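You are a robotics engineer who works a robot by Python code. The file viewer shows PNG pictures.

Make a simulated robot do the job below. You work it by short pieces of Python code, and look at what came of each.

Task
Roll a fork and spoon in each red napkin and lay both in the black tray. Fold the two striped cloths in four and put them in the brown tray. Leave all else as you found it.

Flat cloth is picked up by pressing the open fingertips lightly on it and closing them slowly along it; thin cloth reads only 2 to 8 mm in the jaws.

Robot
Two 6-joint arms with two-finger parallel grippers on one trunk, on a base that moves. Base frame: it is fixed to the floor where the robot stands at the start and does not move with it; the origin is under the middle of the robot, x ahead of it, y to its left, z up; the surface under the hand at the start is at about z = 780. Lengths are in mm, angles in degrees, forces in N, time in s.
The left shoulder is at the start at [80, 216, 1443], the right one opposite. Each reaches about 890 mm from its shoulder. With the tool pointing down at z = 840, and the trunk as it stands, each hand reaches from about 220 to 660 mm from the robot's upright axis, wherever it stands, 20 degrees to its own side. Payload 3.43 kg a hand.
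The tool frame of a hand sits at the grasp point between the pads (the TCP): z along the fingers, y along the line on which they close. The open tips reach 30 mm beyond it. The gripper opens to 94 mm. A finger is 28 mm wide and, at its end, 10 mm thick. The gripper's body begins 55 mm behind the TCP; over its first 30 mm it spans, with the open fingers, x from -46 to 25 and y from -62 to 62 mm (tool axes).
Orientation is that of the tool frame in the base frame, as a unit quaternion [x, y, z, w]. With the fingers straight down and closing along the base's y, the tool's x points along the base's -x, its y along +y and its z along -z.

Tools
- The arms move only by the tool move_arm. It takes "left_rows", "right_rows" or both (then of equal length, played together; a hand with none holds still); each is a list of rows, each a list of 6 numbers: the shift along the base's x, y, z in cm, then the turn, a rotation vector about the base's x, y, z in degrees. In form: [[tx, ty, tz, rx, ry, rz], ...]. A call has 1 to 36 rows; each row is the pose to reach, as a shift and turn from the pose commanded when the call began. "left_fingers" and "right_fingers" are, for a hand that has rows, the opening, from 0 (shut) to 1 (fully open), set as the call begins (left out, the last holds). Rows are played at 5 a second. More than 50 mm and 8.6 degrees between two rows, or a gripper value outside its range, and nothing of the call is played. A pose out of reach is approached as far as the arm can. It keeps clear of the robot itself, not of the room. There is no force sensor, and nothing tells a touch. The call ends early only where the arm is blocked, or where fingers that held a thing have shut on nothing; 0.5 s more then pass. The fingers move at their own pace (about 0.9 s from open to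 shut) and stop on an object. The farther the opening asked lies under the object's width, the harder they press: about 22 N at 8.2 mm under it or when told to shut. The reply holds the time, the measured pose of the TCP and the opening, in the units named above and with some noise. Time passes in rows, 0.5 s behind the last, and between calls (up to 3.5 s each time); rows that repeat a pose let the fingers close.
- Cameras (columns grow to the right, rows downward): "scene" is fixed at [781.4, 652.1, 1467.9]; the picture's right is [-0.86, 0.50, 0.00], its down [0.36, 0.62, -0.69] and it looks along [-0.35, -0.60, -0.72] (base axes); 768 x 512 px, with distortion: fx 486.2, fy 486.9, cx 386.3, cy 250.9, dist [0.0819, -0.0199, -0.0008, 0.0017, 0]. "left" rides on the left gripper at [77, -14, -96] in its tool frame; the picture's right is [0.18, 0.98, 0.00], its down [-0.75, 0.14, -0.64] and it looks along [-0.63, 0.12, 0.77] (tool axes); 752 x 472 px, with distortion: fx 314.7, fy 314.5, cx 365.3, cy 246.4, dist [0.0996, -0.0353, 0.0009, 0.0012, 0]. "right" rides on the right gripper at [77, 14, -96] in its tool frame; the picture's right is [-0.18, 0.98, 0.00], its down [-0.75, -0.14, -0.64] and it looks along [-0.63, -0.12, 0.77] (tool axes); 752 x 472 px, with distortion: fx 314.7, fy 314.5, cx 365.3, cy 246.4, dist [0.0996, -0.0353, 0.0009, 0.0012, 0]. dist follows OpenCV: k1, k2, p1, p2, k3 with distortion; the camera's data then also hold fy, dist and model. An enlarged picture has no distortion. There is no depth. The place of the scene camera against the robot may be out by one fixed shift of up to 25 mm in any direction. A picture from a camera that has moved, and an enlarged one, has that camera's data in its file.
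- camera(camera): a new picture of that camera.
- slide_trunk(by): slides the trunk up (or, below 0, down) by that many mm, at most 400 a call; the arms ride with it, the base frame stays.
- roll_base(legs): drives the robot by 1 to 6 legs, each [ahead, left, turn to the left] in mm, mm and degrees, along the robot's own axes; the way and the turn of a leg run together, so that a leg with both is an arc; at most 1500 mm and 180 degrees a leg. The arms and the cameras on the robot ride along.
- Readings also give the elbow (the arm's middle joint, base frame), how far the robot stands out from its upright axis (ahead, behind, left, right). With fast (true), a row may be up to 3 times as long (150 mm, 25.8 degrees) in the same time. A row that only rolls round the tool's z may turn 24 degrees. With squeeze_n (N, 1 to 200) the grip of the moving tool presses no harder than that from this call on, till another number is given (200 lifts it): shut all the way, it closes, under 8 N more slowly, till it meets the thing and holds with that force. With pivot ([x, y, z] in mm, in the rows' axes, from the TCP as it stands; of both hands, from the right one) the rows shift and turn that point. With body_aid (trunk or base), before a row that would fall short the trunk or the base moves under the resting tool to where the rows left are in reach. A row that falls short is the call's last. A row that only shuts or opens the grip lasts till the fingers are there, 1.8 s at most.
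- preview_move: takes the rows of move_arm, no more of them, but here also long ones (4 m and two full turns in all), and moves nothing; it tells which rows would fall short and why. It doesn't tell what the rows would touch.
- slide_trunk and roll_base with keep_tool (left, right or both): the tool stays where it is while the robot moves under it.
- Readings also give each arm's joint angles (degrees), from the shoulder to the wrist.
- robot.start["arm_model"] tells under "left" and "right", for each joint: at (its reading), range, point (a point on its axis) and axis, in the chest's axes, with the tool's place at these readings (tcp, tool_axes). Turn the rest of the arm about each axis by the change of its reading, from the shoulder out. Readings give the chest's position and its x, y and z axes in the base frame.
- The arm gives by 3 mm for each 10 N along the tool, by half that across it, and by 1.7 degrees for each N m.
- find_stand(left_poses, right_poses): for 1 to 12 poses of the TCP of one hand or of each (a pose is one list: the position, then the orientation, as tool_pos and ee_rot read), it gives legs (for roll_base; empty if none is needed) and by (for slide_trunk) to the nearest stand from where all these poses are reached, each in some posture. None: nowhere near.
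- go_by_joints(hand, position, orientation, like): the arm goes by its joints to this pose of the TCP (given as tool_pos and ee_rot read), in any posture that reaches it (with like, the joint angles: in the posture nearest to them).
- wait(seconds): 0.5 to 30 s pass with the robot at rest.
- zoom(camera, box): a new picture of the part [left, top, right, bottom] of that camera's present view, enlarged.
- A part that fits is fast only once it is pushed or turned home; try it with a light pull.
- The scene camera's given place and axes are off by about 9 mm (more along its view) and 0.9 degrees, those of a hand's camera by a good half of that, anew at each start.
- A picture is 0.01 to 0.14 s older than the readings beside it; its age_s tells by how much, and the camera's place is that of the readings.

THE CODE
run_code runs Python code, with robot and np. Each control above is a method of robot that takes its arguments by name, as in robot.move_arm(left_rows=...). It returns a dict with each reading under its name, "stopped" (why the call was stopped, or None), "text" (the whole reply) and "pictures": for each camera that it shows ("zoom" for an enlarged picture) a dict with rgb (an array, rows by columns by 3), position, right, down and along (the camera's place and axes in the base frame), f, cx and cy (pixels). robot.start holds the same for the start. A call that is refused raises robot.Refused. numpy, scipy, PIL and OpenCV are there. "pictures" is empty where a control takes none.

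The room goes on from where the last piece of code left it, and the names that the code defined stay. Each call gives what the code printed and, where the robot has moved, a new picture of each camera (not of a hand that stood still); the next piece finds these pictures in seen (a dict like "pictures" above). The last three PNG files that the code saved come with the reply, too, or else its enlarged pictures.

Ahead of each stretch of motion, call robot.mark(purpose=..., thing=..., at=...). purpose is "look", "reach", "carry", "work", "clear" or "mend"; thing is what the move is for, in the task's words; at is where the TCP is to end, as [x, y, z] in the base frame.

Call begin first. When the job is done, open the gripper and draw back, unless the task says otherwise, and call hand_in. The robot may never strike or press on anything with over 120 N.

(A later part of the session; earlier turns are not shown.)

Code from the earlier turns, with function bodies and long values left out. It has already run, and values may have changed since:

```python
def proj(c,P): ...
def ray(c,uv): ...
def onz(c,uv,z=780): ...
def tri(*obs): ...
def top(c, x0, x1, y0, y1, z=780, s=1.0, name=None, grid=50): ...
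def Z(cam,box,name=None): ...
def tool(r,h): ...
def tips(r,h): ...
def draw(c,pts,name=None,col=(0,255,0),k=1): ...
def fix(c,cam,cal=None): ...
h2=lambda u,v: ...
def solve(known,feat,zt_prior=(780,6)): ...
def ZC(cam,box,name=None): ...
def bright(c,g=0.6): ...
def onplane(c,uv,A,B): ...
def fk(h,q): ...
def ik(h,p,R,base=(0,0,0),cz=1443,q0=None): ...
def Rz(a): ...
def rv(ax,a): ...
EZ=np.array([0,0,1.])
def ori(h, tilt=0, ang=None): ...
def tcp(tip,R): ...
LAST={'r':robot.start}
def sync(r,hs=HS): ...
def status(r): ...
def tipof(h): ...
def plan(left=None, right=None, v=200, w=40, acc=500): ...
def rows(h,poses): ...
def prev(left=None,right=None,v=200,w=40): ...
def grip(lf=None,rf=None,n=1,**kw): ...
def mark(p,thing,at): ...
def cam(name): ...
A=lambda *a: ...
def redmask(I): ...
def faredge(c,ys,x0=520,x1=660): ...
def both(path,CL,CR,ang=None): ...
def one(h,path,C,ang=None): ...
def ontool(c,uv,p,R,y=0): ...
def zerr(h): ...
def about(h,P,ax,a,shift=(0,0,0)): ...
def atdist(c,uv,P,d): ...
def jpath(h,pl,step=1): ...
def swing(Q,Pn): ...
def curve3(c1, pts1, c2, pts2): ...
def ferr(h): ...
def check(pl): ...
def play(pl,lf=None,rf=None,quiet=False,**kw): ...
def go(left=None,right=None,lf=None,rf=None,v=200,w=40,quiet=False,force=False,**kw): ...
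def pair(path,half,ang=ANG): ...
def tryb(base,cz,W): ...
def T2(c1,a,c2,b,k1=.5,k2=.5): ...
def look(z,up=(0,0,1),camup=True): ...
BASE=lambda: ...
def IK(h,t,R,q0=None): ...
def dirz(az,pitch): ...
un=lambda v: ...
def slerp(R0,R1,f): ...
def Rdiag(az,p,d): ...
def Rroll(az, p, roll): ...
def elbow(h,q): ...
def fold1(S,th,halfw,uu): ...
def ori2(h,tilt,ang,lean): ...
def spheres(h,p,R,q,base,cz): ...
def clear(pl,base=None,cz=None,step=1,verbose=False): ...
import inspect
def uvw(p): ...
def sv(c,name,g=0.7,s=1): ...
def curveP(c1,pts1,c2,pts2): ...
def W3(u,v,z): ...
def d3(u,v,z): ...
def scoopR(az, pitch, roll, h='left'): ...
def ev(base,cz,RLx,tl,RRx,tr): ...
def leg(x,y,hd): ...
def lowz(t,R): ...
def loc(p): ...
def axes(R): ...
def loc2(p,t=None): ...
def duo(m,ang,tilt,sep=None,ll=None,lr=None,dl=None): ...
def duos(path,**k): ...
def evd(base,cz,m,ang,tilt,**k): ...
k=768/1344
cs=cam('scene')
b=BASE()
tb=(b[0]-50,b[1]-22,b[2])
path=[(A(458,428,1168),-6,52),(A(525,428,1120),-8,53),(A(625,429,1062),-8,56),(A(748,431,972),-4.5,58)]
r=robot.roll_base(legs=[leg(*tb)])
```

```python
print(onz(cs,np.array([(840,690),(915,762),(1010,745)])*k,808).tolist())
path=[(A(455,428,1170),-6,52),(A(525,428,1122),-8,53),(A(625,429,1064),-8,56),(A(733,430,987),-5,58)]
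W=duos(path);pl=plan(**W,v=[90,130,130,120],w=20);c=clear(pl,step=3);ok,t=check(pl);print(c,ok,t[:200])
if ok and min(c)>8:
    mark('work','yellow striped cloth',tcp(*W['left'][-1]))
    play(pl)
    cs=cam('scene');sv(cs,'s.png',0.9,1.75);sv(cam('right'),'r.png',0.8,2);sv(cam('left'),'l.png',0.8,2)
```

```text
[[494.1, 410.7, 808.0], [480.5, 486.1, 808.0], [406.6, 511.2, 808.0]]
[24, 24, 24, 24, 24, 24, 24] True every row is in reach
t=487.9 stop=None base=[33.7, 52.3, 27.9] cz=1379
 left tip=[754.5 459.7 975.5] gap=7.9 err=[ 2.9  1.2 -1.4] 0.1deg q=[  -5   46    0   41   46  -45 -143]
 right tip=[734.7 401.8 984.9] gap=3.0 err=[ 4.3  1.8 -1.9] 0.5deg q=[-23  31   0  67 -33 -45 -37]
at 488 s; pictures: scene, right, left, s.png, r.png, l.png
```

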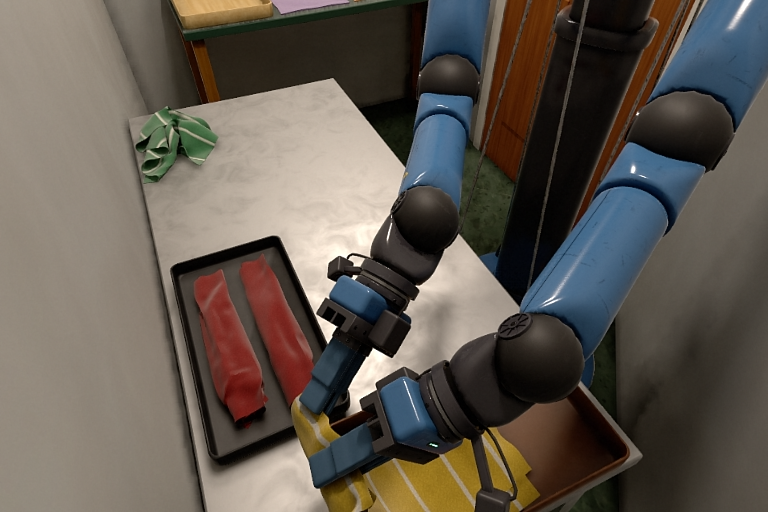

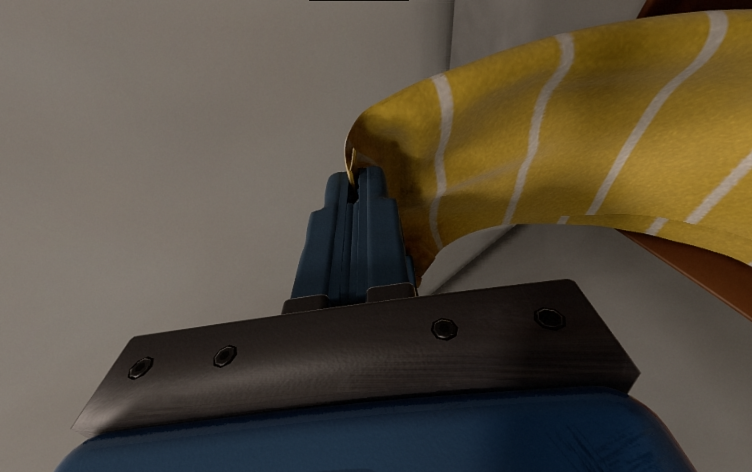

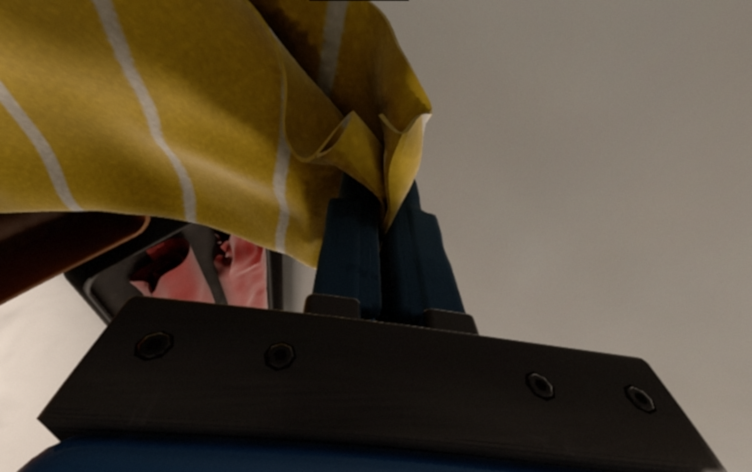

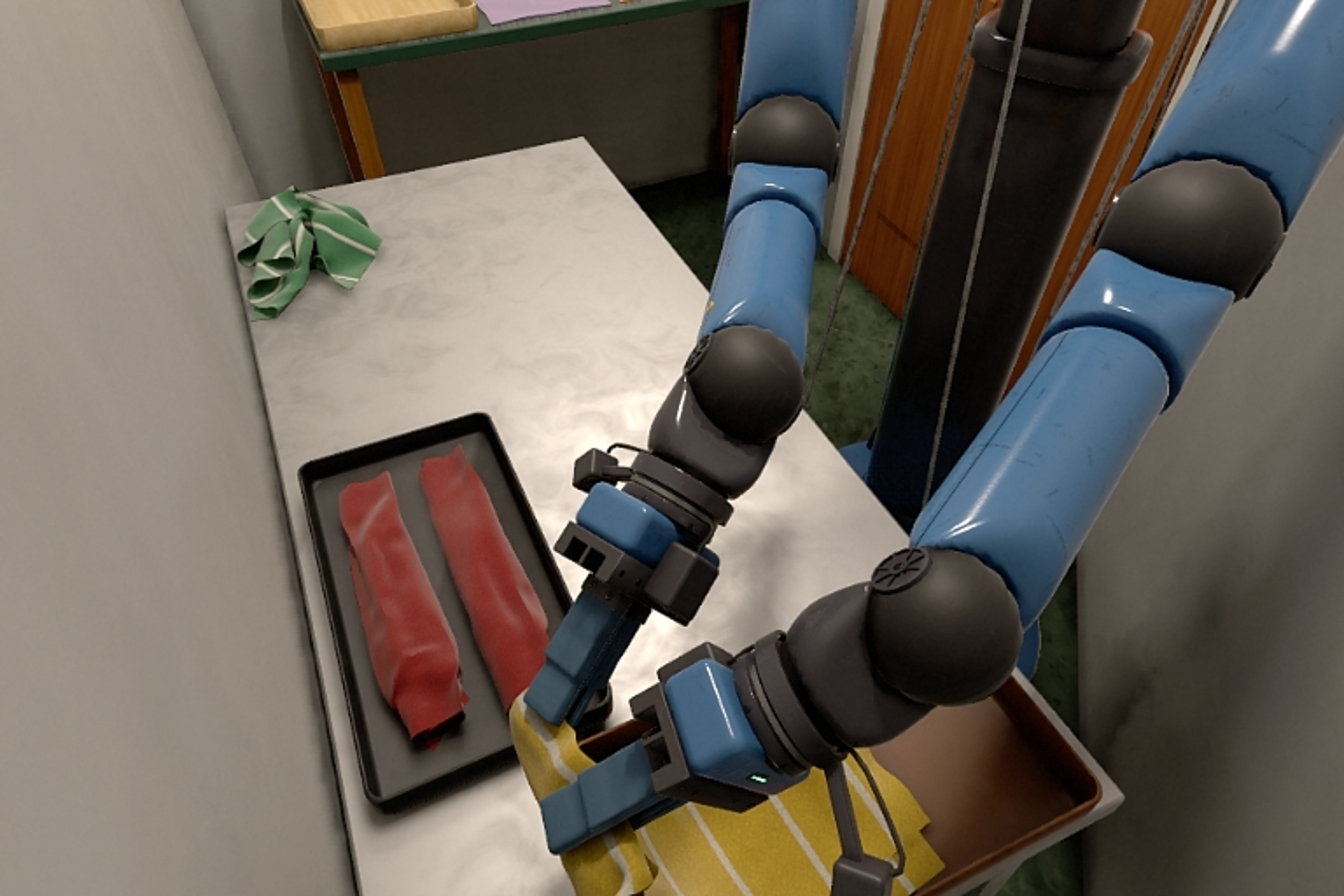

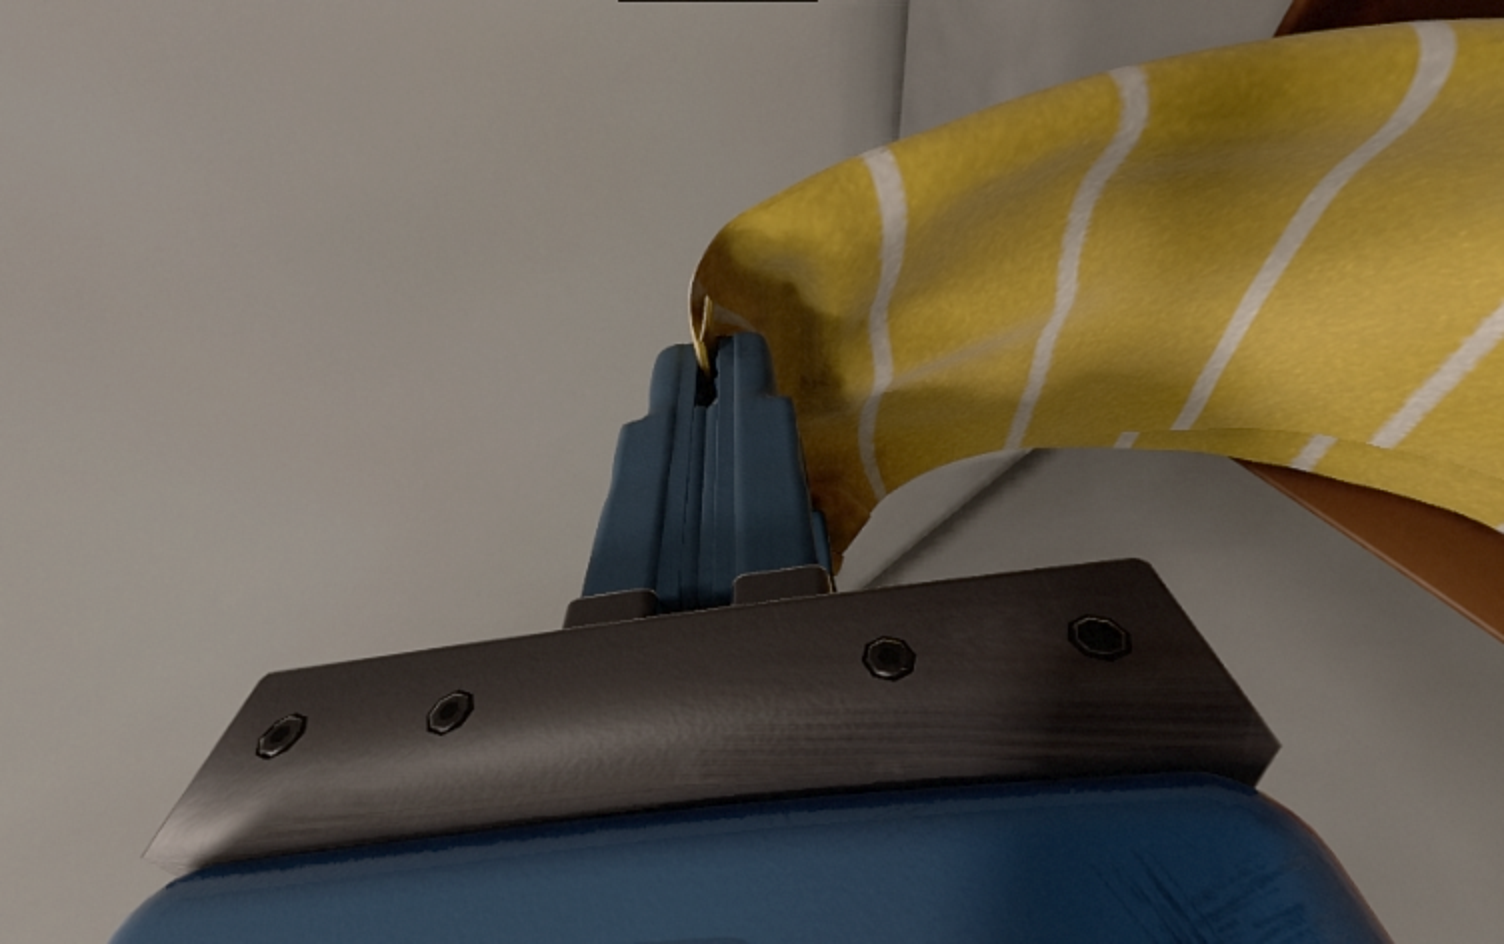

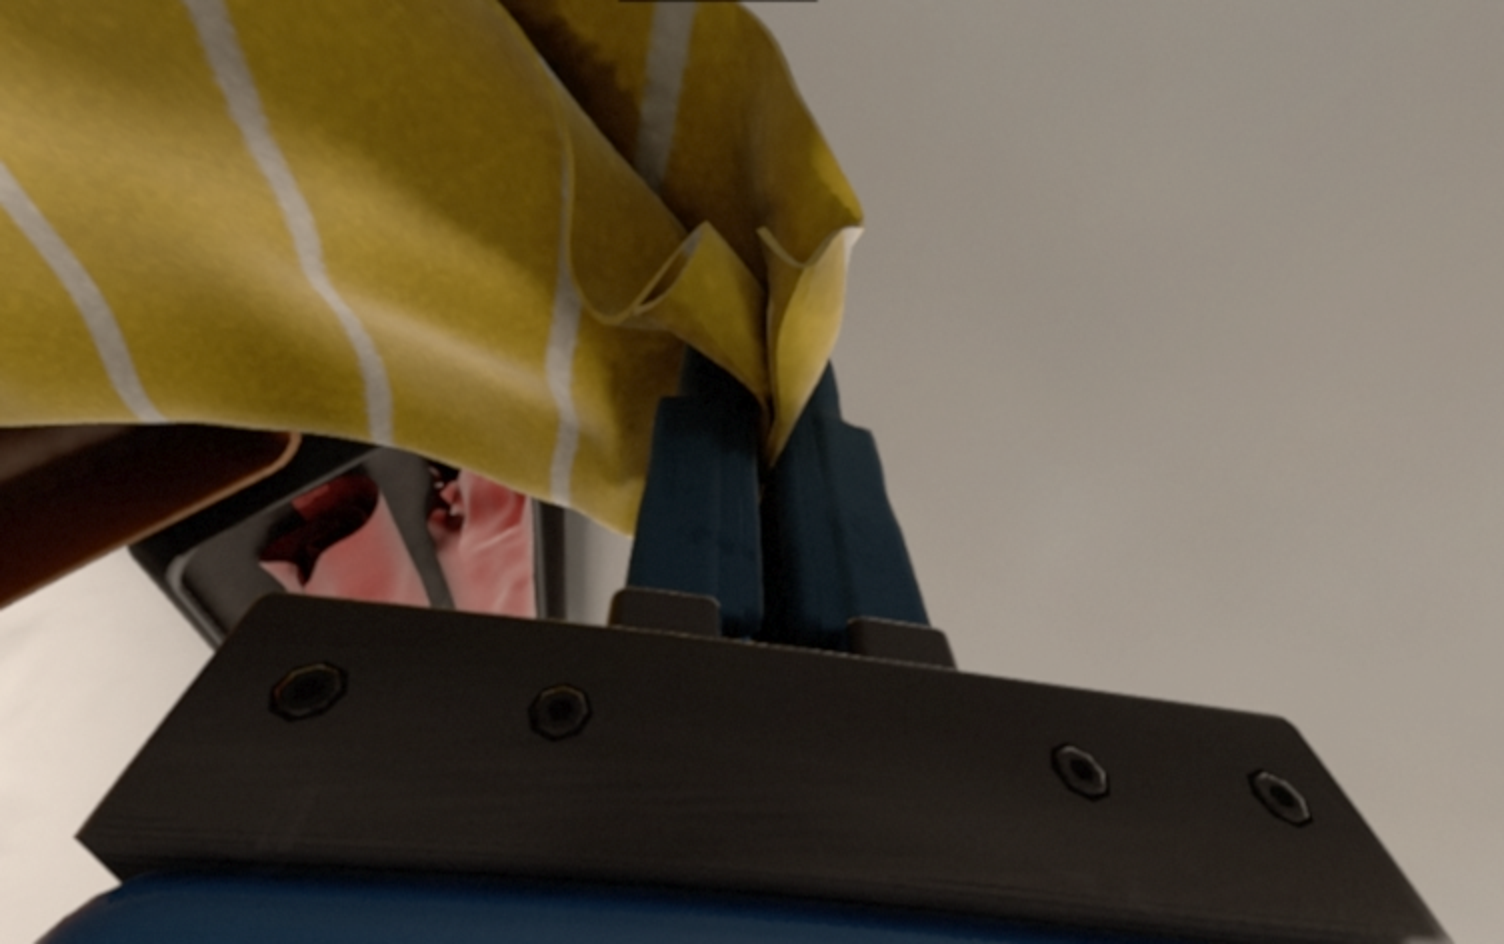

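```python
sync(LAST['r']);cs=cam('scene')
top(cs,350,760,320,620,z=787,s=2.4,name='t.png')
print(onz(cs,np.array([(945,866),(921,830),(931,822),(868,752),(690,805),(740,890),(770,797),(825,890)])*k,787).tolist())
print(onz(cs,np.array([(925,885),(1050,830),(1098,800)])*k,811).tolist())
```

```text
[[503.1, 549.9, 787.0], [501.5, 522.7, 787.0], [490.9, 521.9, 787.0], [498.2, 456.9, 787.0], [644.5, 422.5, 787.0], [643.0, 490.7, 787.0], [587.3, 447.8, 787.0], [589.6, 520.5, 787.0]]
[[533.9, 555.6, 811.0], [430.1, 570.9, 811.0], [382.8, 572.5, 811.0]]
at 488 s; pictures: t.png
```

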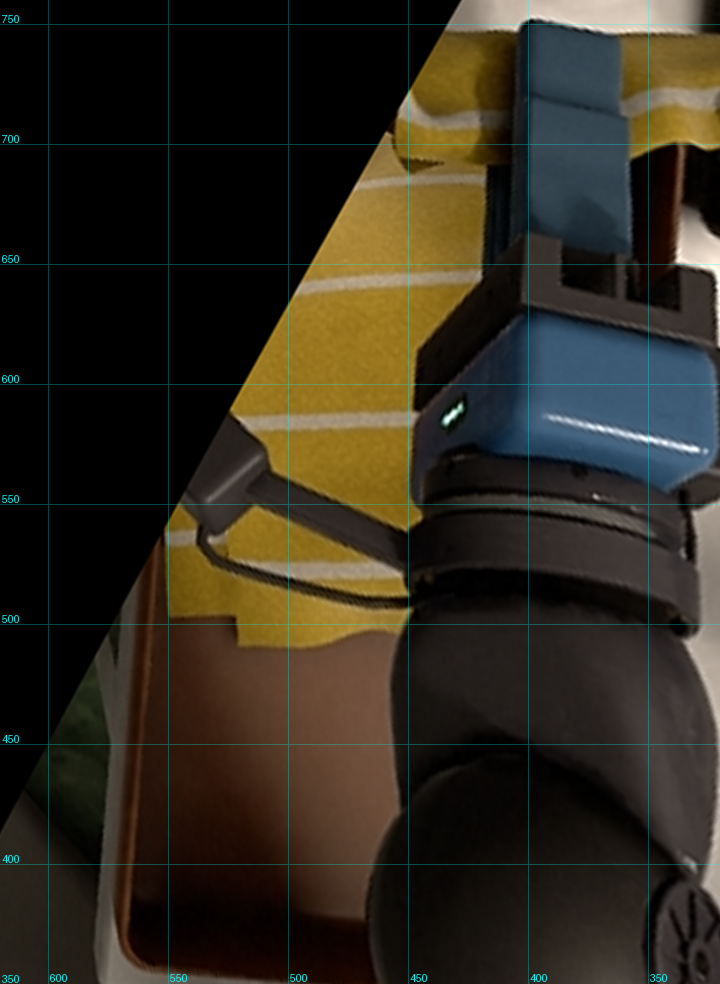

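```python
path=[(A(722,432,955),-4,54),(A(680,434,942),-3,48),(A(620,437,912),-2,42),(A(568,440,862),-1,36),(A(548,441,838),0,33)]
W=duos(path);pl=plan(**W,v=110,w=25);c=clear(pl,step=3);ok,t=check(pl);print(c,ok,t[:200],lowz(*W['right'][-1]),lowz(*W['left'][-1]))
if ok and min(c)>8:
    mark('work','yellow striped cloth',tcp(*W['left'][-1]))
    play(pl)
    cs=cam('scene');cr=cam('right');cl=cam('left');sv(cs,'s.png',0.9,1.75);sv(cr,'r.png',0.7,2);sv(cl,'l.png',0.7,2)
```

```text
[23, 24, 24, 24, 24, 24] True every row is in reach (78, 124) (75, 137)
t=492.0 stop=None base=[33.7, 52.3, 27.9] cz=1379
 left tip=[559.  470.5 821.9] gap=7.9 err=[ 0.6 -0.5 -0.2] 0.3deg q=[   0   21    0   69   24  -66 -125]
 right tip=[547.8 410.2 839.2] gap=3.0 err=[-0.3 -0.8  1.1] 0.5deg q=[-33  18   0  73 -16 -52 -32]
at 492 s; pictures: scene, right, left, s.png, r.png, l.png
```

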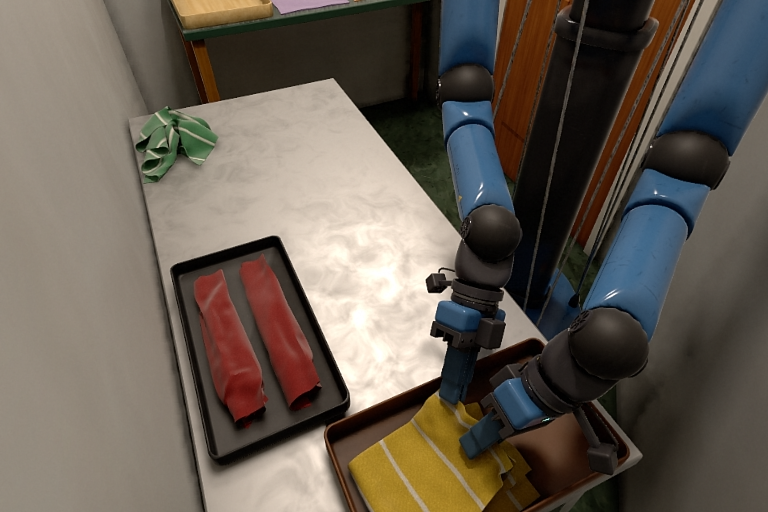

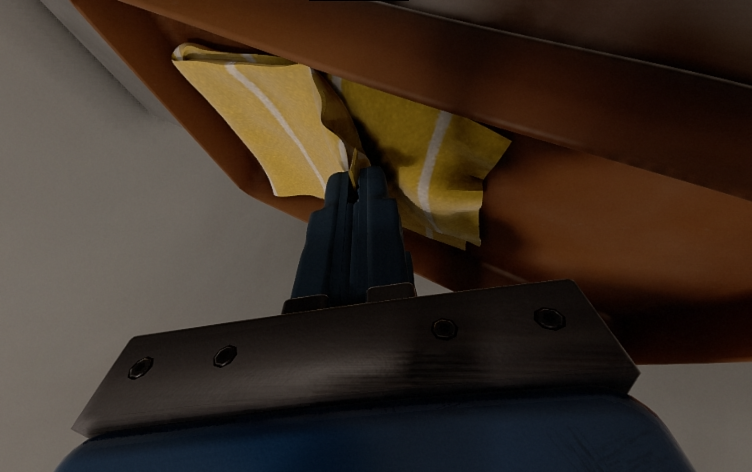

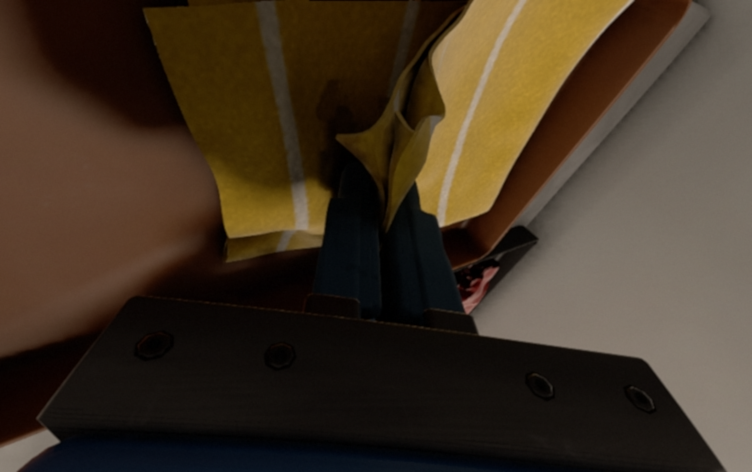

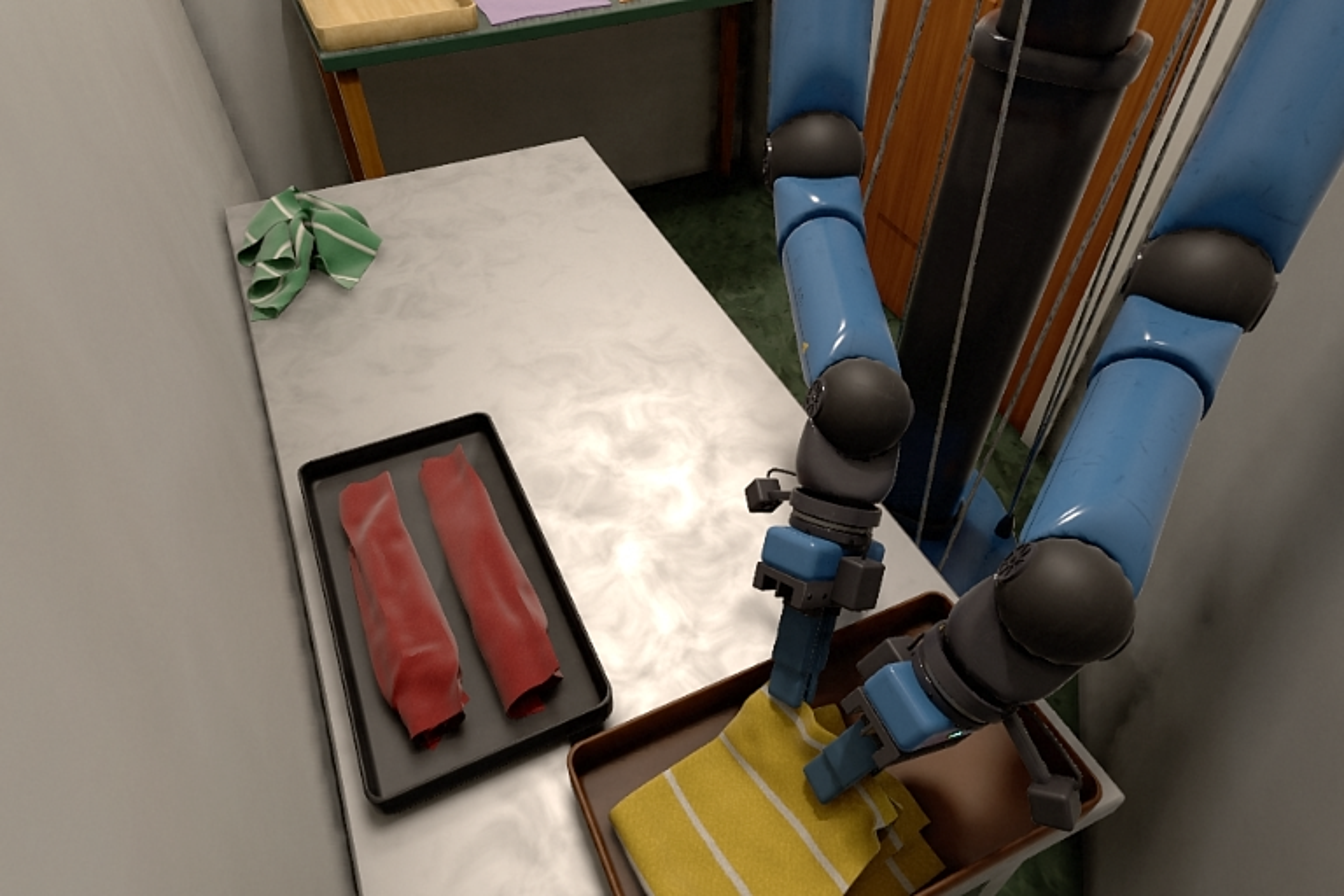

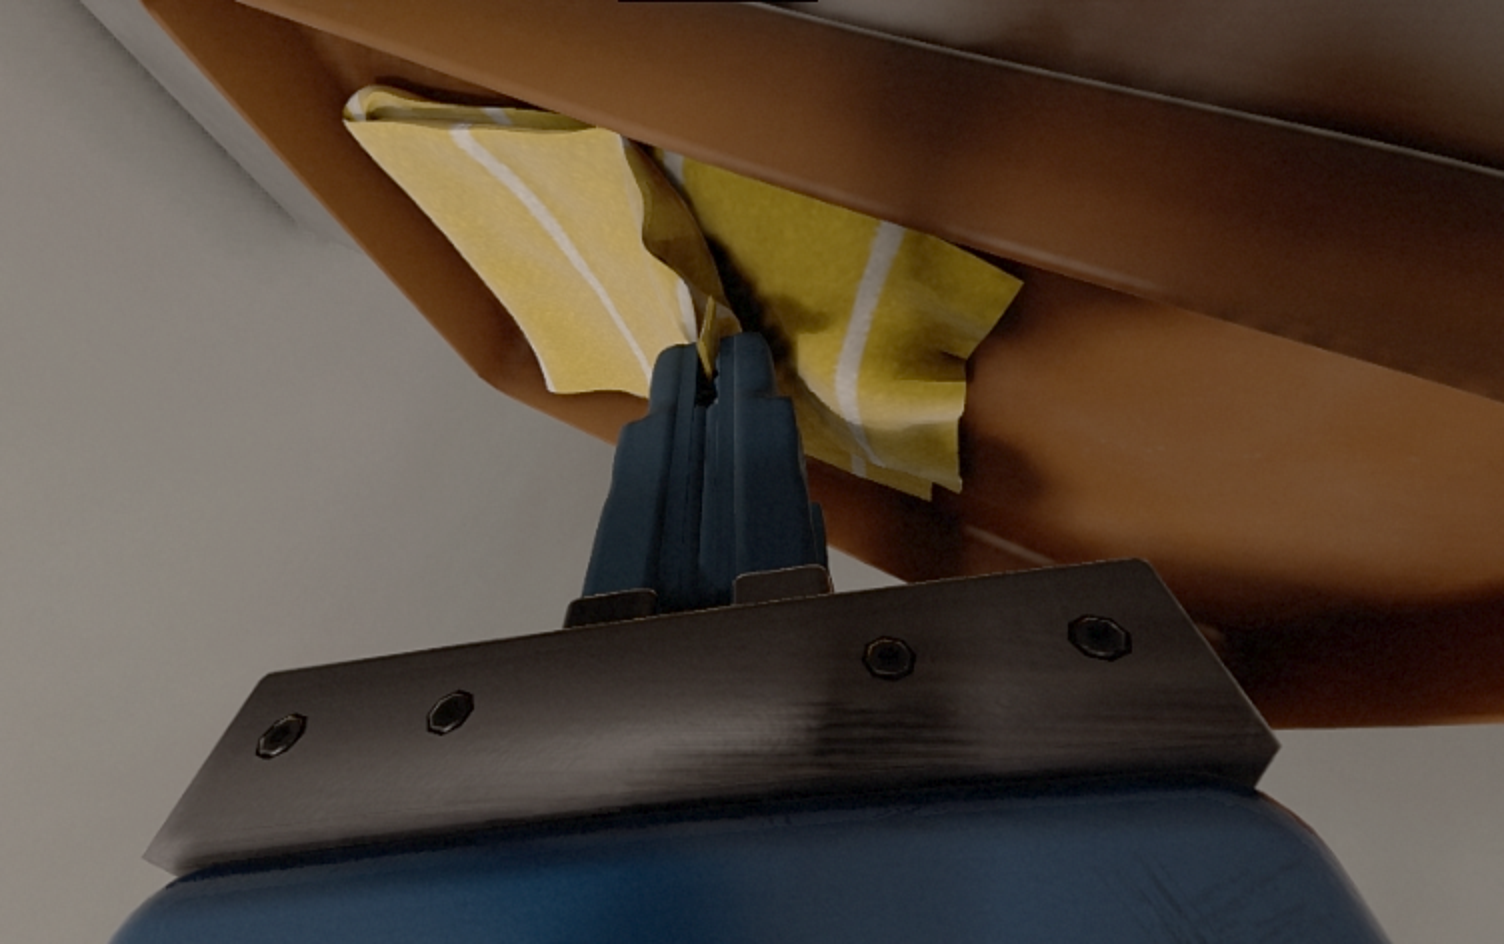

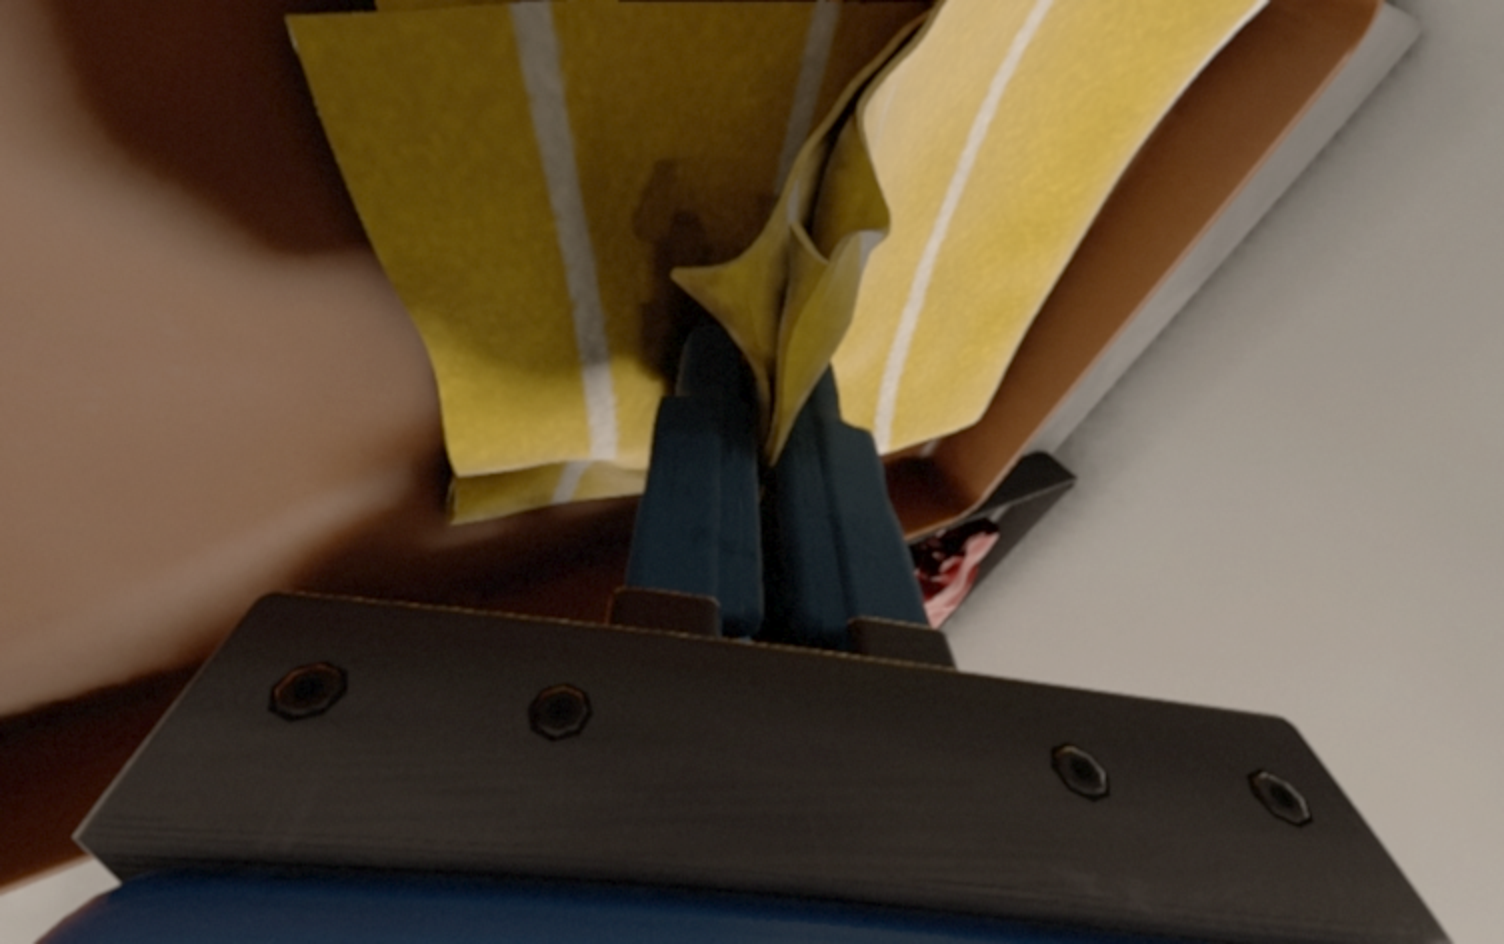

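```python
print('R',onz(cr,np.array([(1022,283),(965,357),(962,491),(930,499),(905,230),(670,155)])*0.5,787).tolist())
print('L',onz(cl,np.array([(286,17),(452,522),(530,5),(376,8)])*0.5,787).tolist())
T2(cr,(1022,283),cl,(452,522));T2(cr,(962,491),cl,(286,17));T2(cr,(343,118),cl,(980,420));T2(cr,(343,118),cs,(610,815),0.5,k)
top(cs,350,760,320,620,z=795,s=2.4,name='t.png')
```

```text
R [[499.7, 412.2, 787.0], [506.8, 444.5, 787.0], [493.8, 527.8, 787.0], [504.2, 546.8, 787.0], [527.9, 405.1, 787.0], [592.0, 400.8, 787.0]]
L [[494.3, 523.7, 787.0], [499.8, 414.8, 787.0], [526.5, 527.4, 787.0], [505.2, 525.5, 787.0]]
[499.8 413.4 785.9] 0.1
[493.9 524.2 788.7] 0.2
[701.4 403.9 803.9] 0.3
[703.3 404.6 803. ] 0.4
at 492 s; pictures: t.png
```

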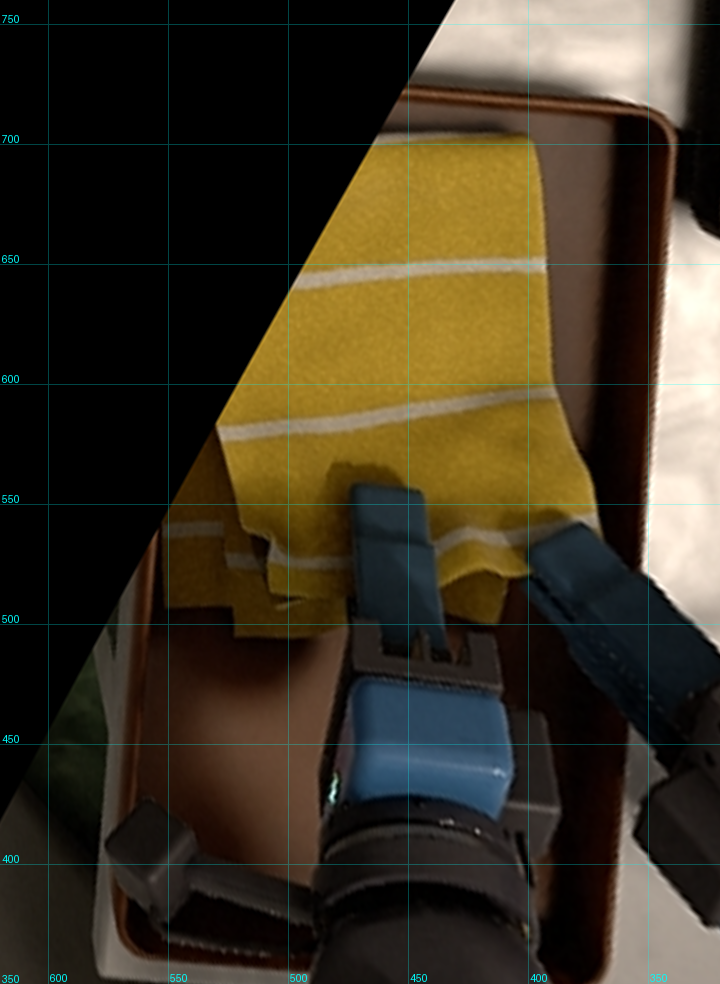

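```python
RL=ori2('left',38,1,8);RR=ori2('right',37,1,24)
tl=A(551,481,804);tr=A(531,421,808)
print(lowz(tl,RL),lowz(tr,RR))
mark('work','yellow striped cloth',tcp(tl,RL))
go(left=[(tl,RL)],right=[(tr,RR)],v=50)
zl_=RL.apply([0,0,1]);zr_=RR.apply([0,0,1])
seq=[(0,0),(0,2),(0,4),(2,6),(10,7),(24,7),(42,8),(60,12),(78,20),(90,30),(94,36)]
pl={'left':[(tcp(tl,RL)-s*zl_+u*EZ+A(0,0.15*s,0),RL) for s,u in seq],'right':[(tcp(tr,RR)-s*zr_+u*EZ,RR) for s,u in seq]}
print(clear(pl,step=2),check(pl)[0])
mark('clear','yellow striped cloth',pl['left'][-1][0])
play(pl,lf=24,rf=20)
cs=cam('scene');cr=cam('right');cl=cam('left');sv(cs,'s.png',0.9,1.75);sv(cr,'r.png',0.7,2);sv(cl,'l.png',0.7,2)
```

```text
(48, 113) (44, 94)
t=493.8 stop=None base=[33.7, 52.3, 27.9] cz=1379
 left tip=[551.2 480.9 803.6] gap=7.9 err=[ 0.3 -0.1 -0.4] 0.3deg q=[   2   19    0   67   29  -59 -131]
 right tip=[530.3 420.4 808.5] gap=3.0 err=[-0.7 -0.7  0.4] 0.5deg q=[-37  19   0  65 -25 -47 -23]
[22, 22, 28, 49, 74, 84, 84] True
t=496.9 stop=None base=[33.7, 52.3, 27.9] cz=1379
 left tip=[493.4 506.9 913.1] gap=23.8 err=[-0.1 -0.3 -0.3] 0.2deg q=[   9   13    0   95   28  -81 -126]
 right tip=[479.2 381.1 913.1] gap=19.9 err=[-0.8 -0.9  0.4] 0.5deg q=[-41   9   0  98 -22 -70 -30]
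at 497 s; pictures: scene, right, left, s.png, r.png, l.png
```

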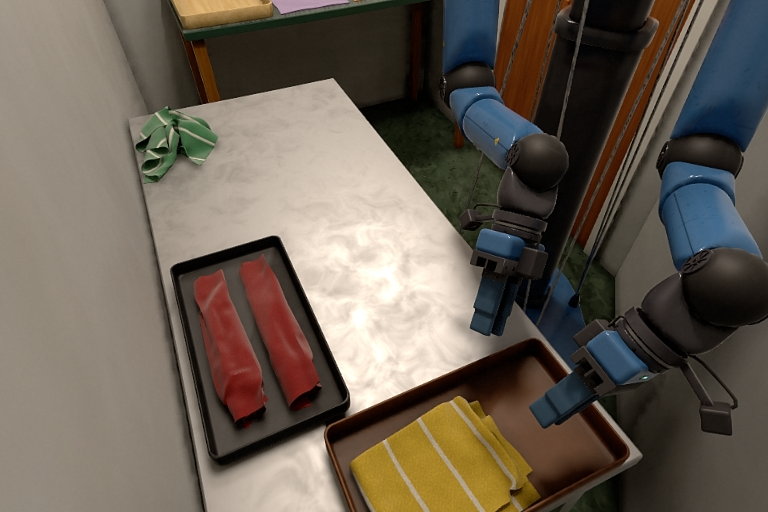

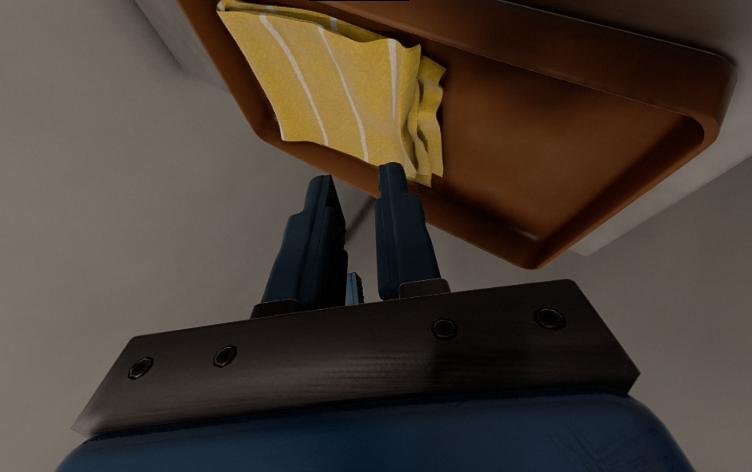

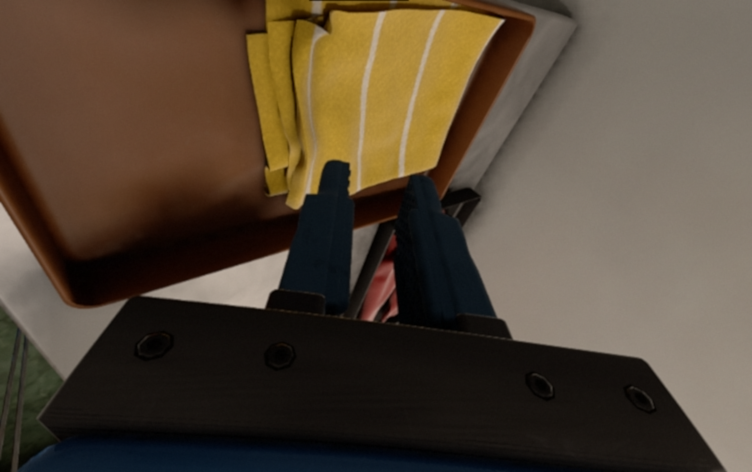

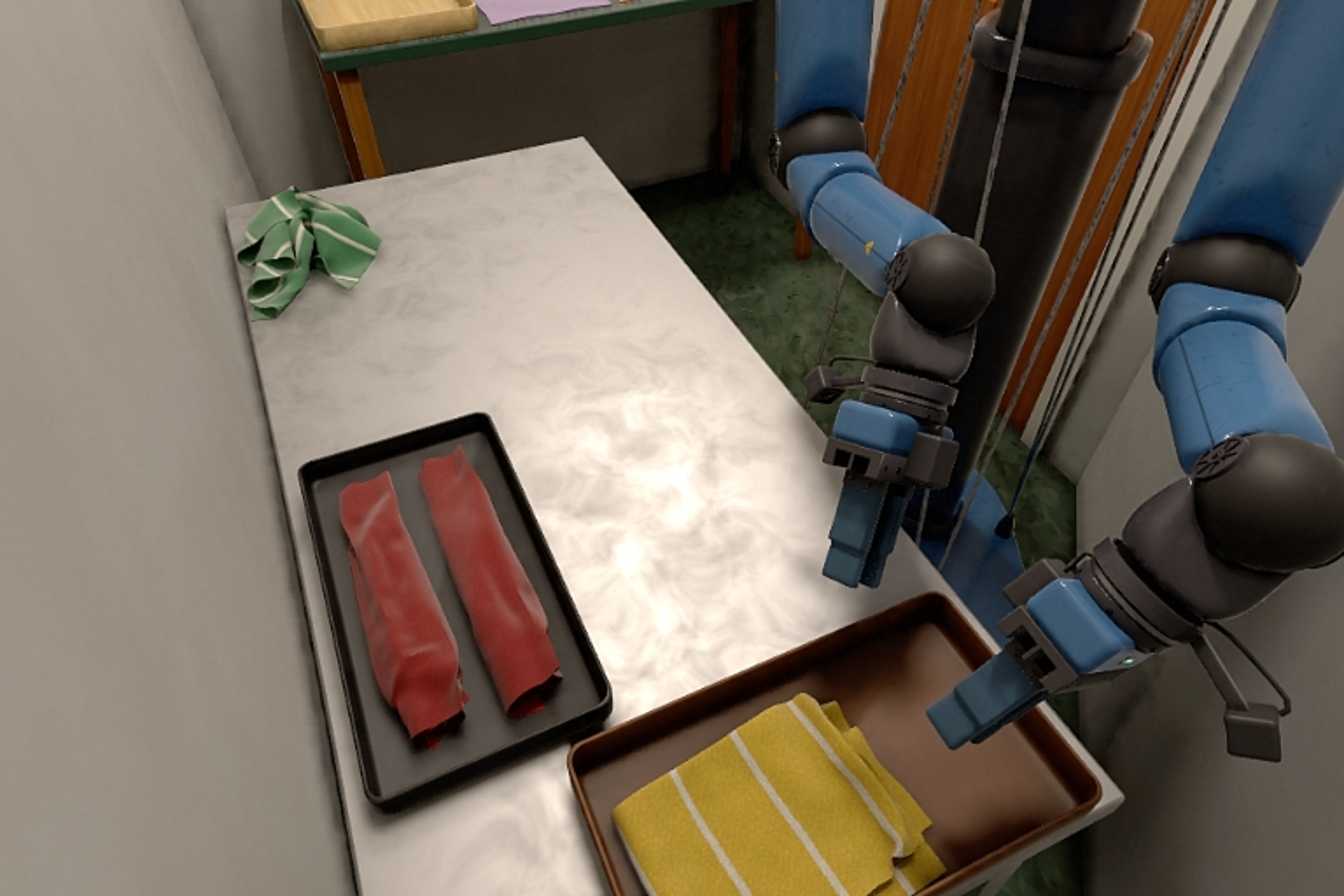

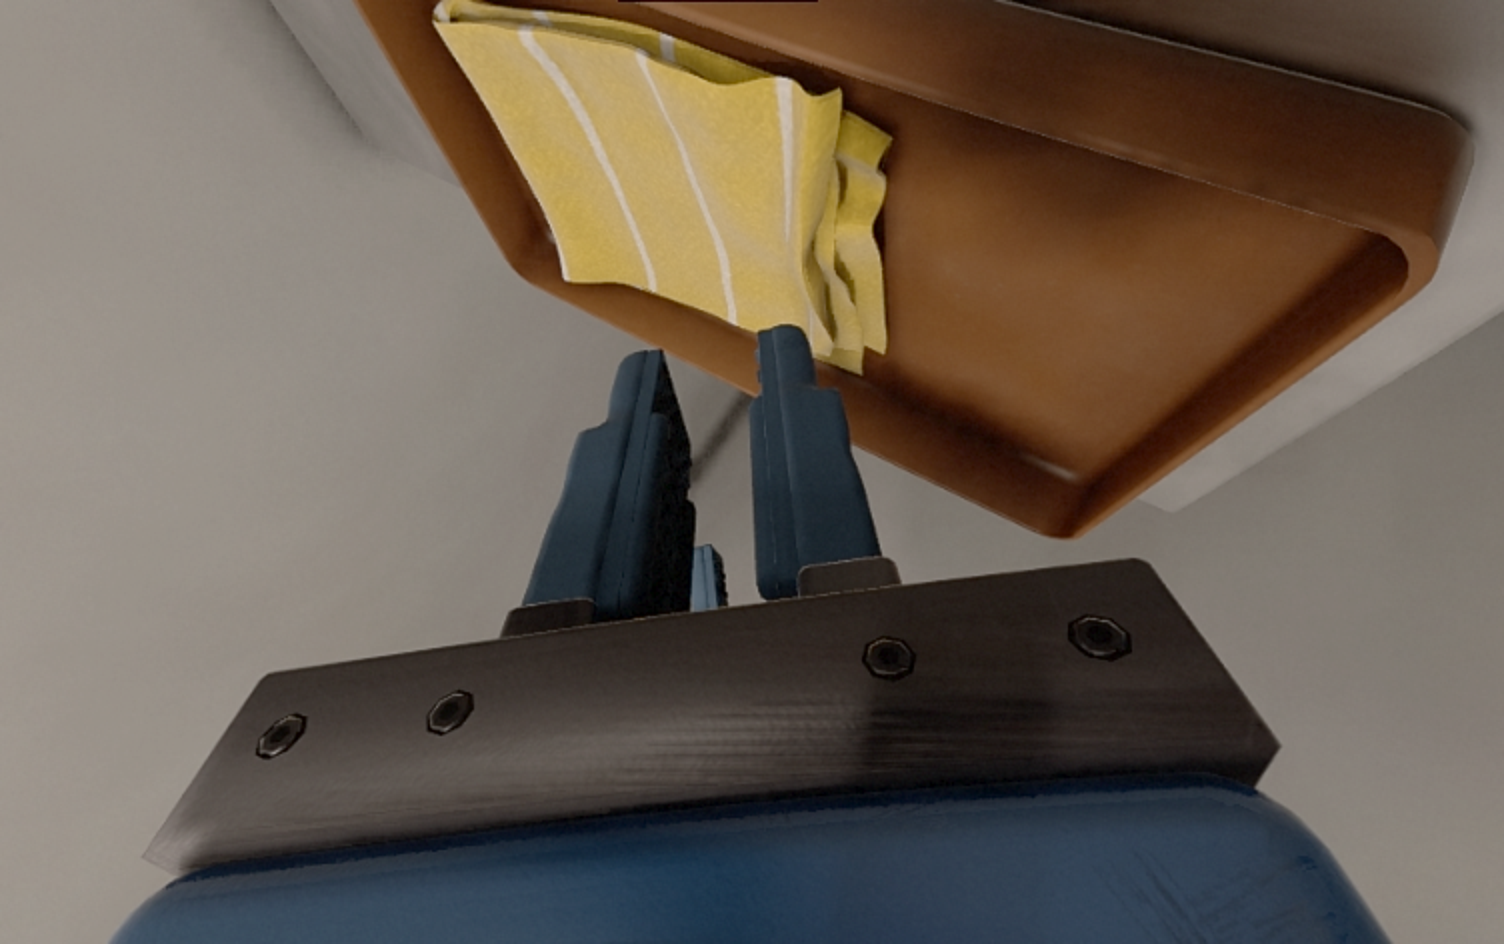

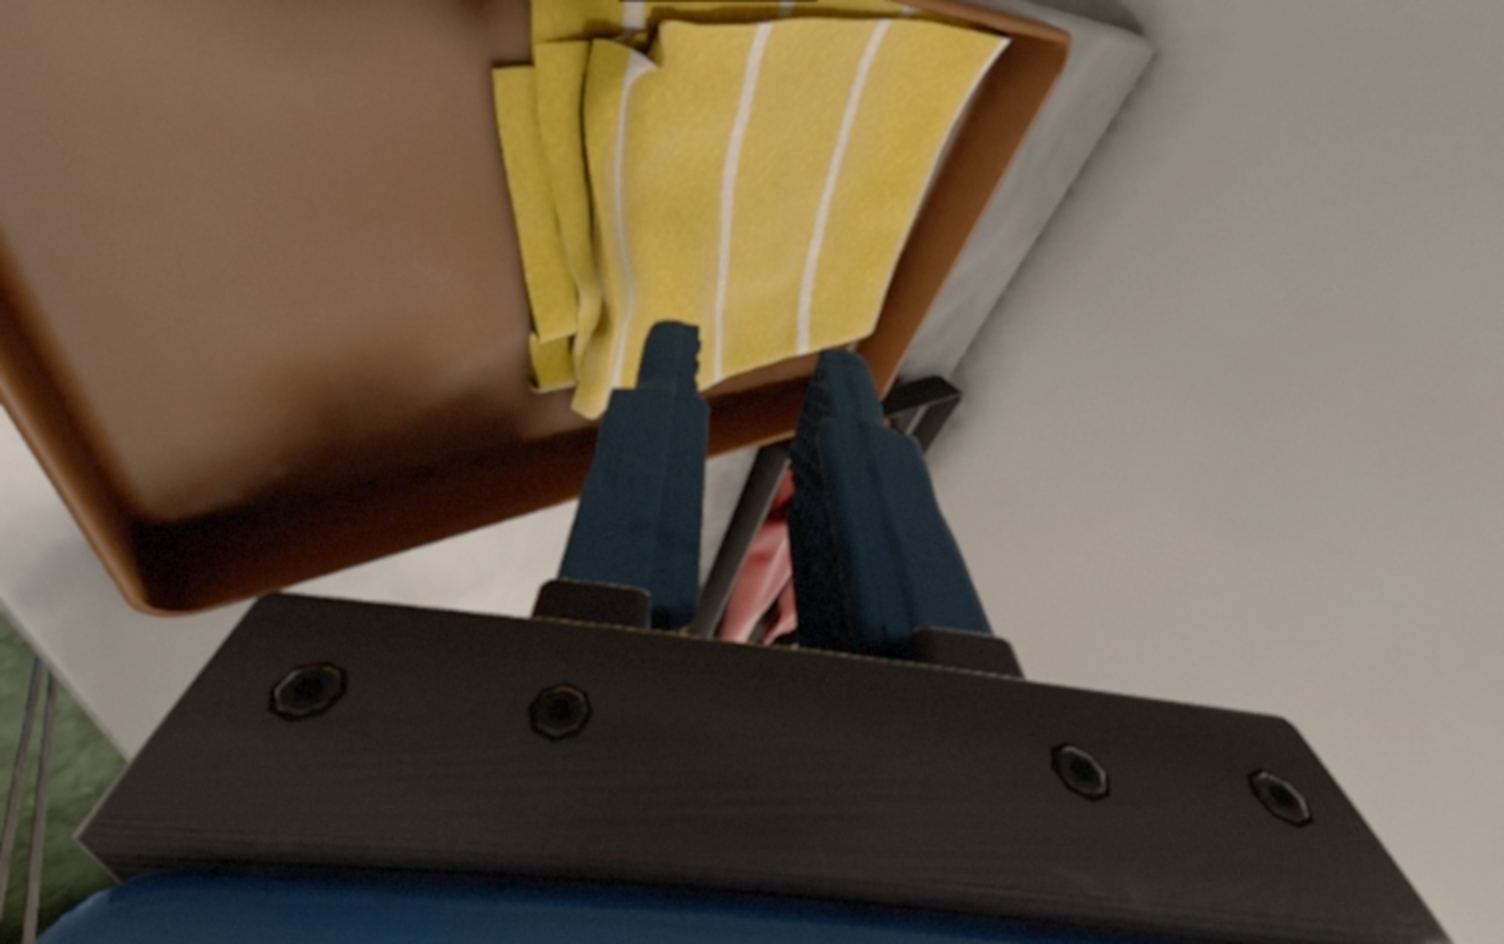

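```python
zg=ZC('scene',[115,90,245,195]);sv(zg,'gz.png',0.8,1.75)
top(zg,560,860,-680,-320,z=788,s=3,name='t.png')
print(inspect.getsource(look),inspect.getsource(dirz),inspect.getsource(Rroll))
```

```text
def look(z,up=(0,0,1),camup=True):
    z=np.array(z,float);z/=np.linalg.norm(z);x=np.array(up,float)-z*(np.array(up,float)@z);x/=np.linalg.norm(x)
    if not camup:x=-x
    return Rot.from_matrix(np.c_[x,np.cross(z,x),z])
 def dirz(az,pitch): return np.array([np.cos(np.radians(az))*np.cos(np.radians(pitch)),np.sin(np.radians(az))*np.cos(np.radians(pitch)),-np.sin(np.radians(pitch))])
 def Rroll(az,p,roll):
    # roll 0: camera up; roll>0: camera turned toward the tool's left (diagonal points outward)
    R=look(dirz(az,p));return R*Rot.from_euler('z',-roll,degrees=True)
at 497 s; pictures: gz.png, t.png
```

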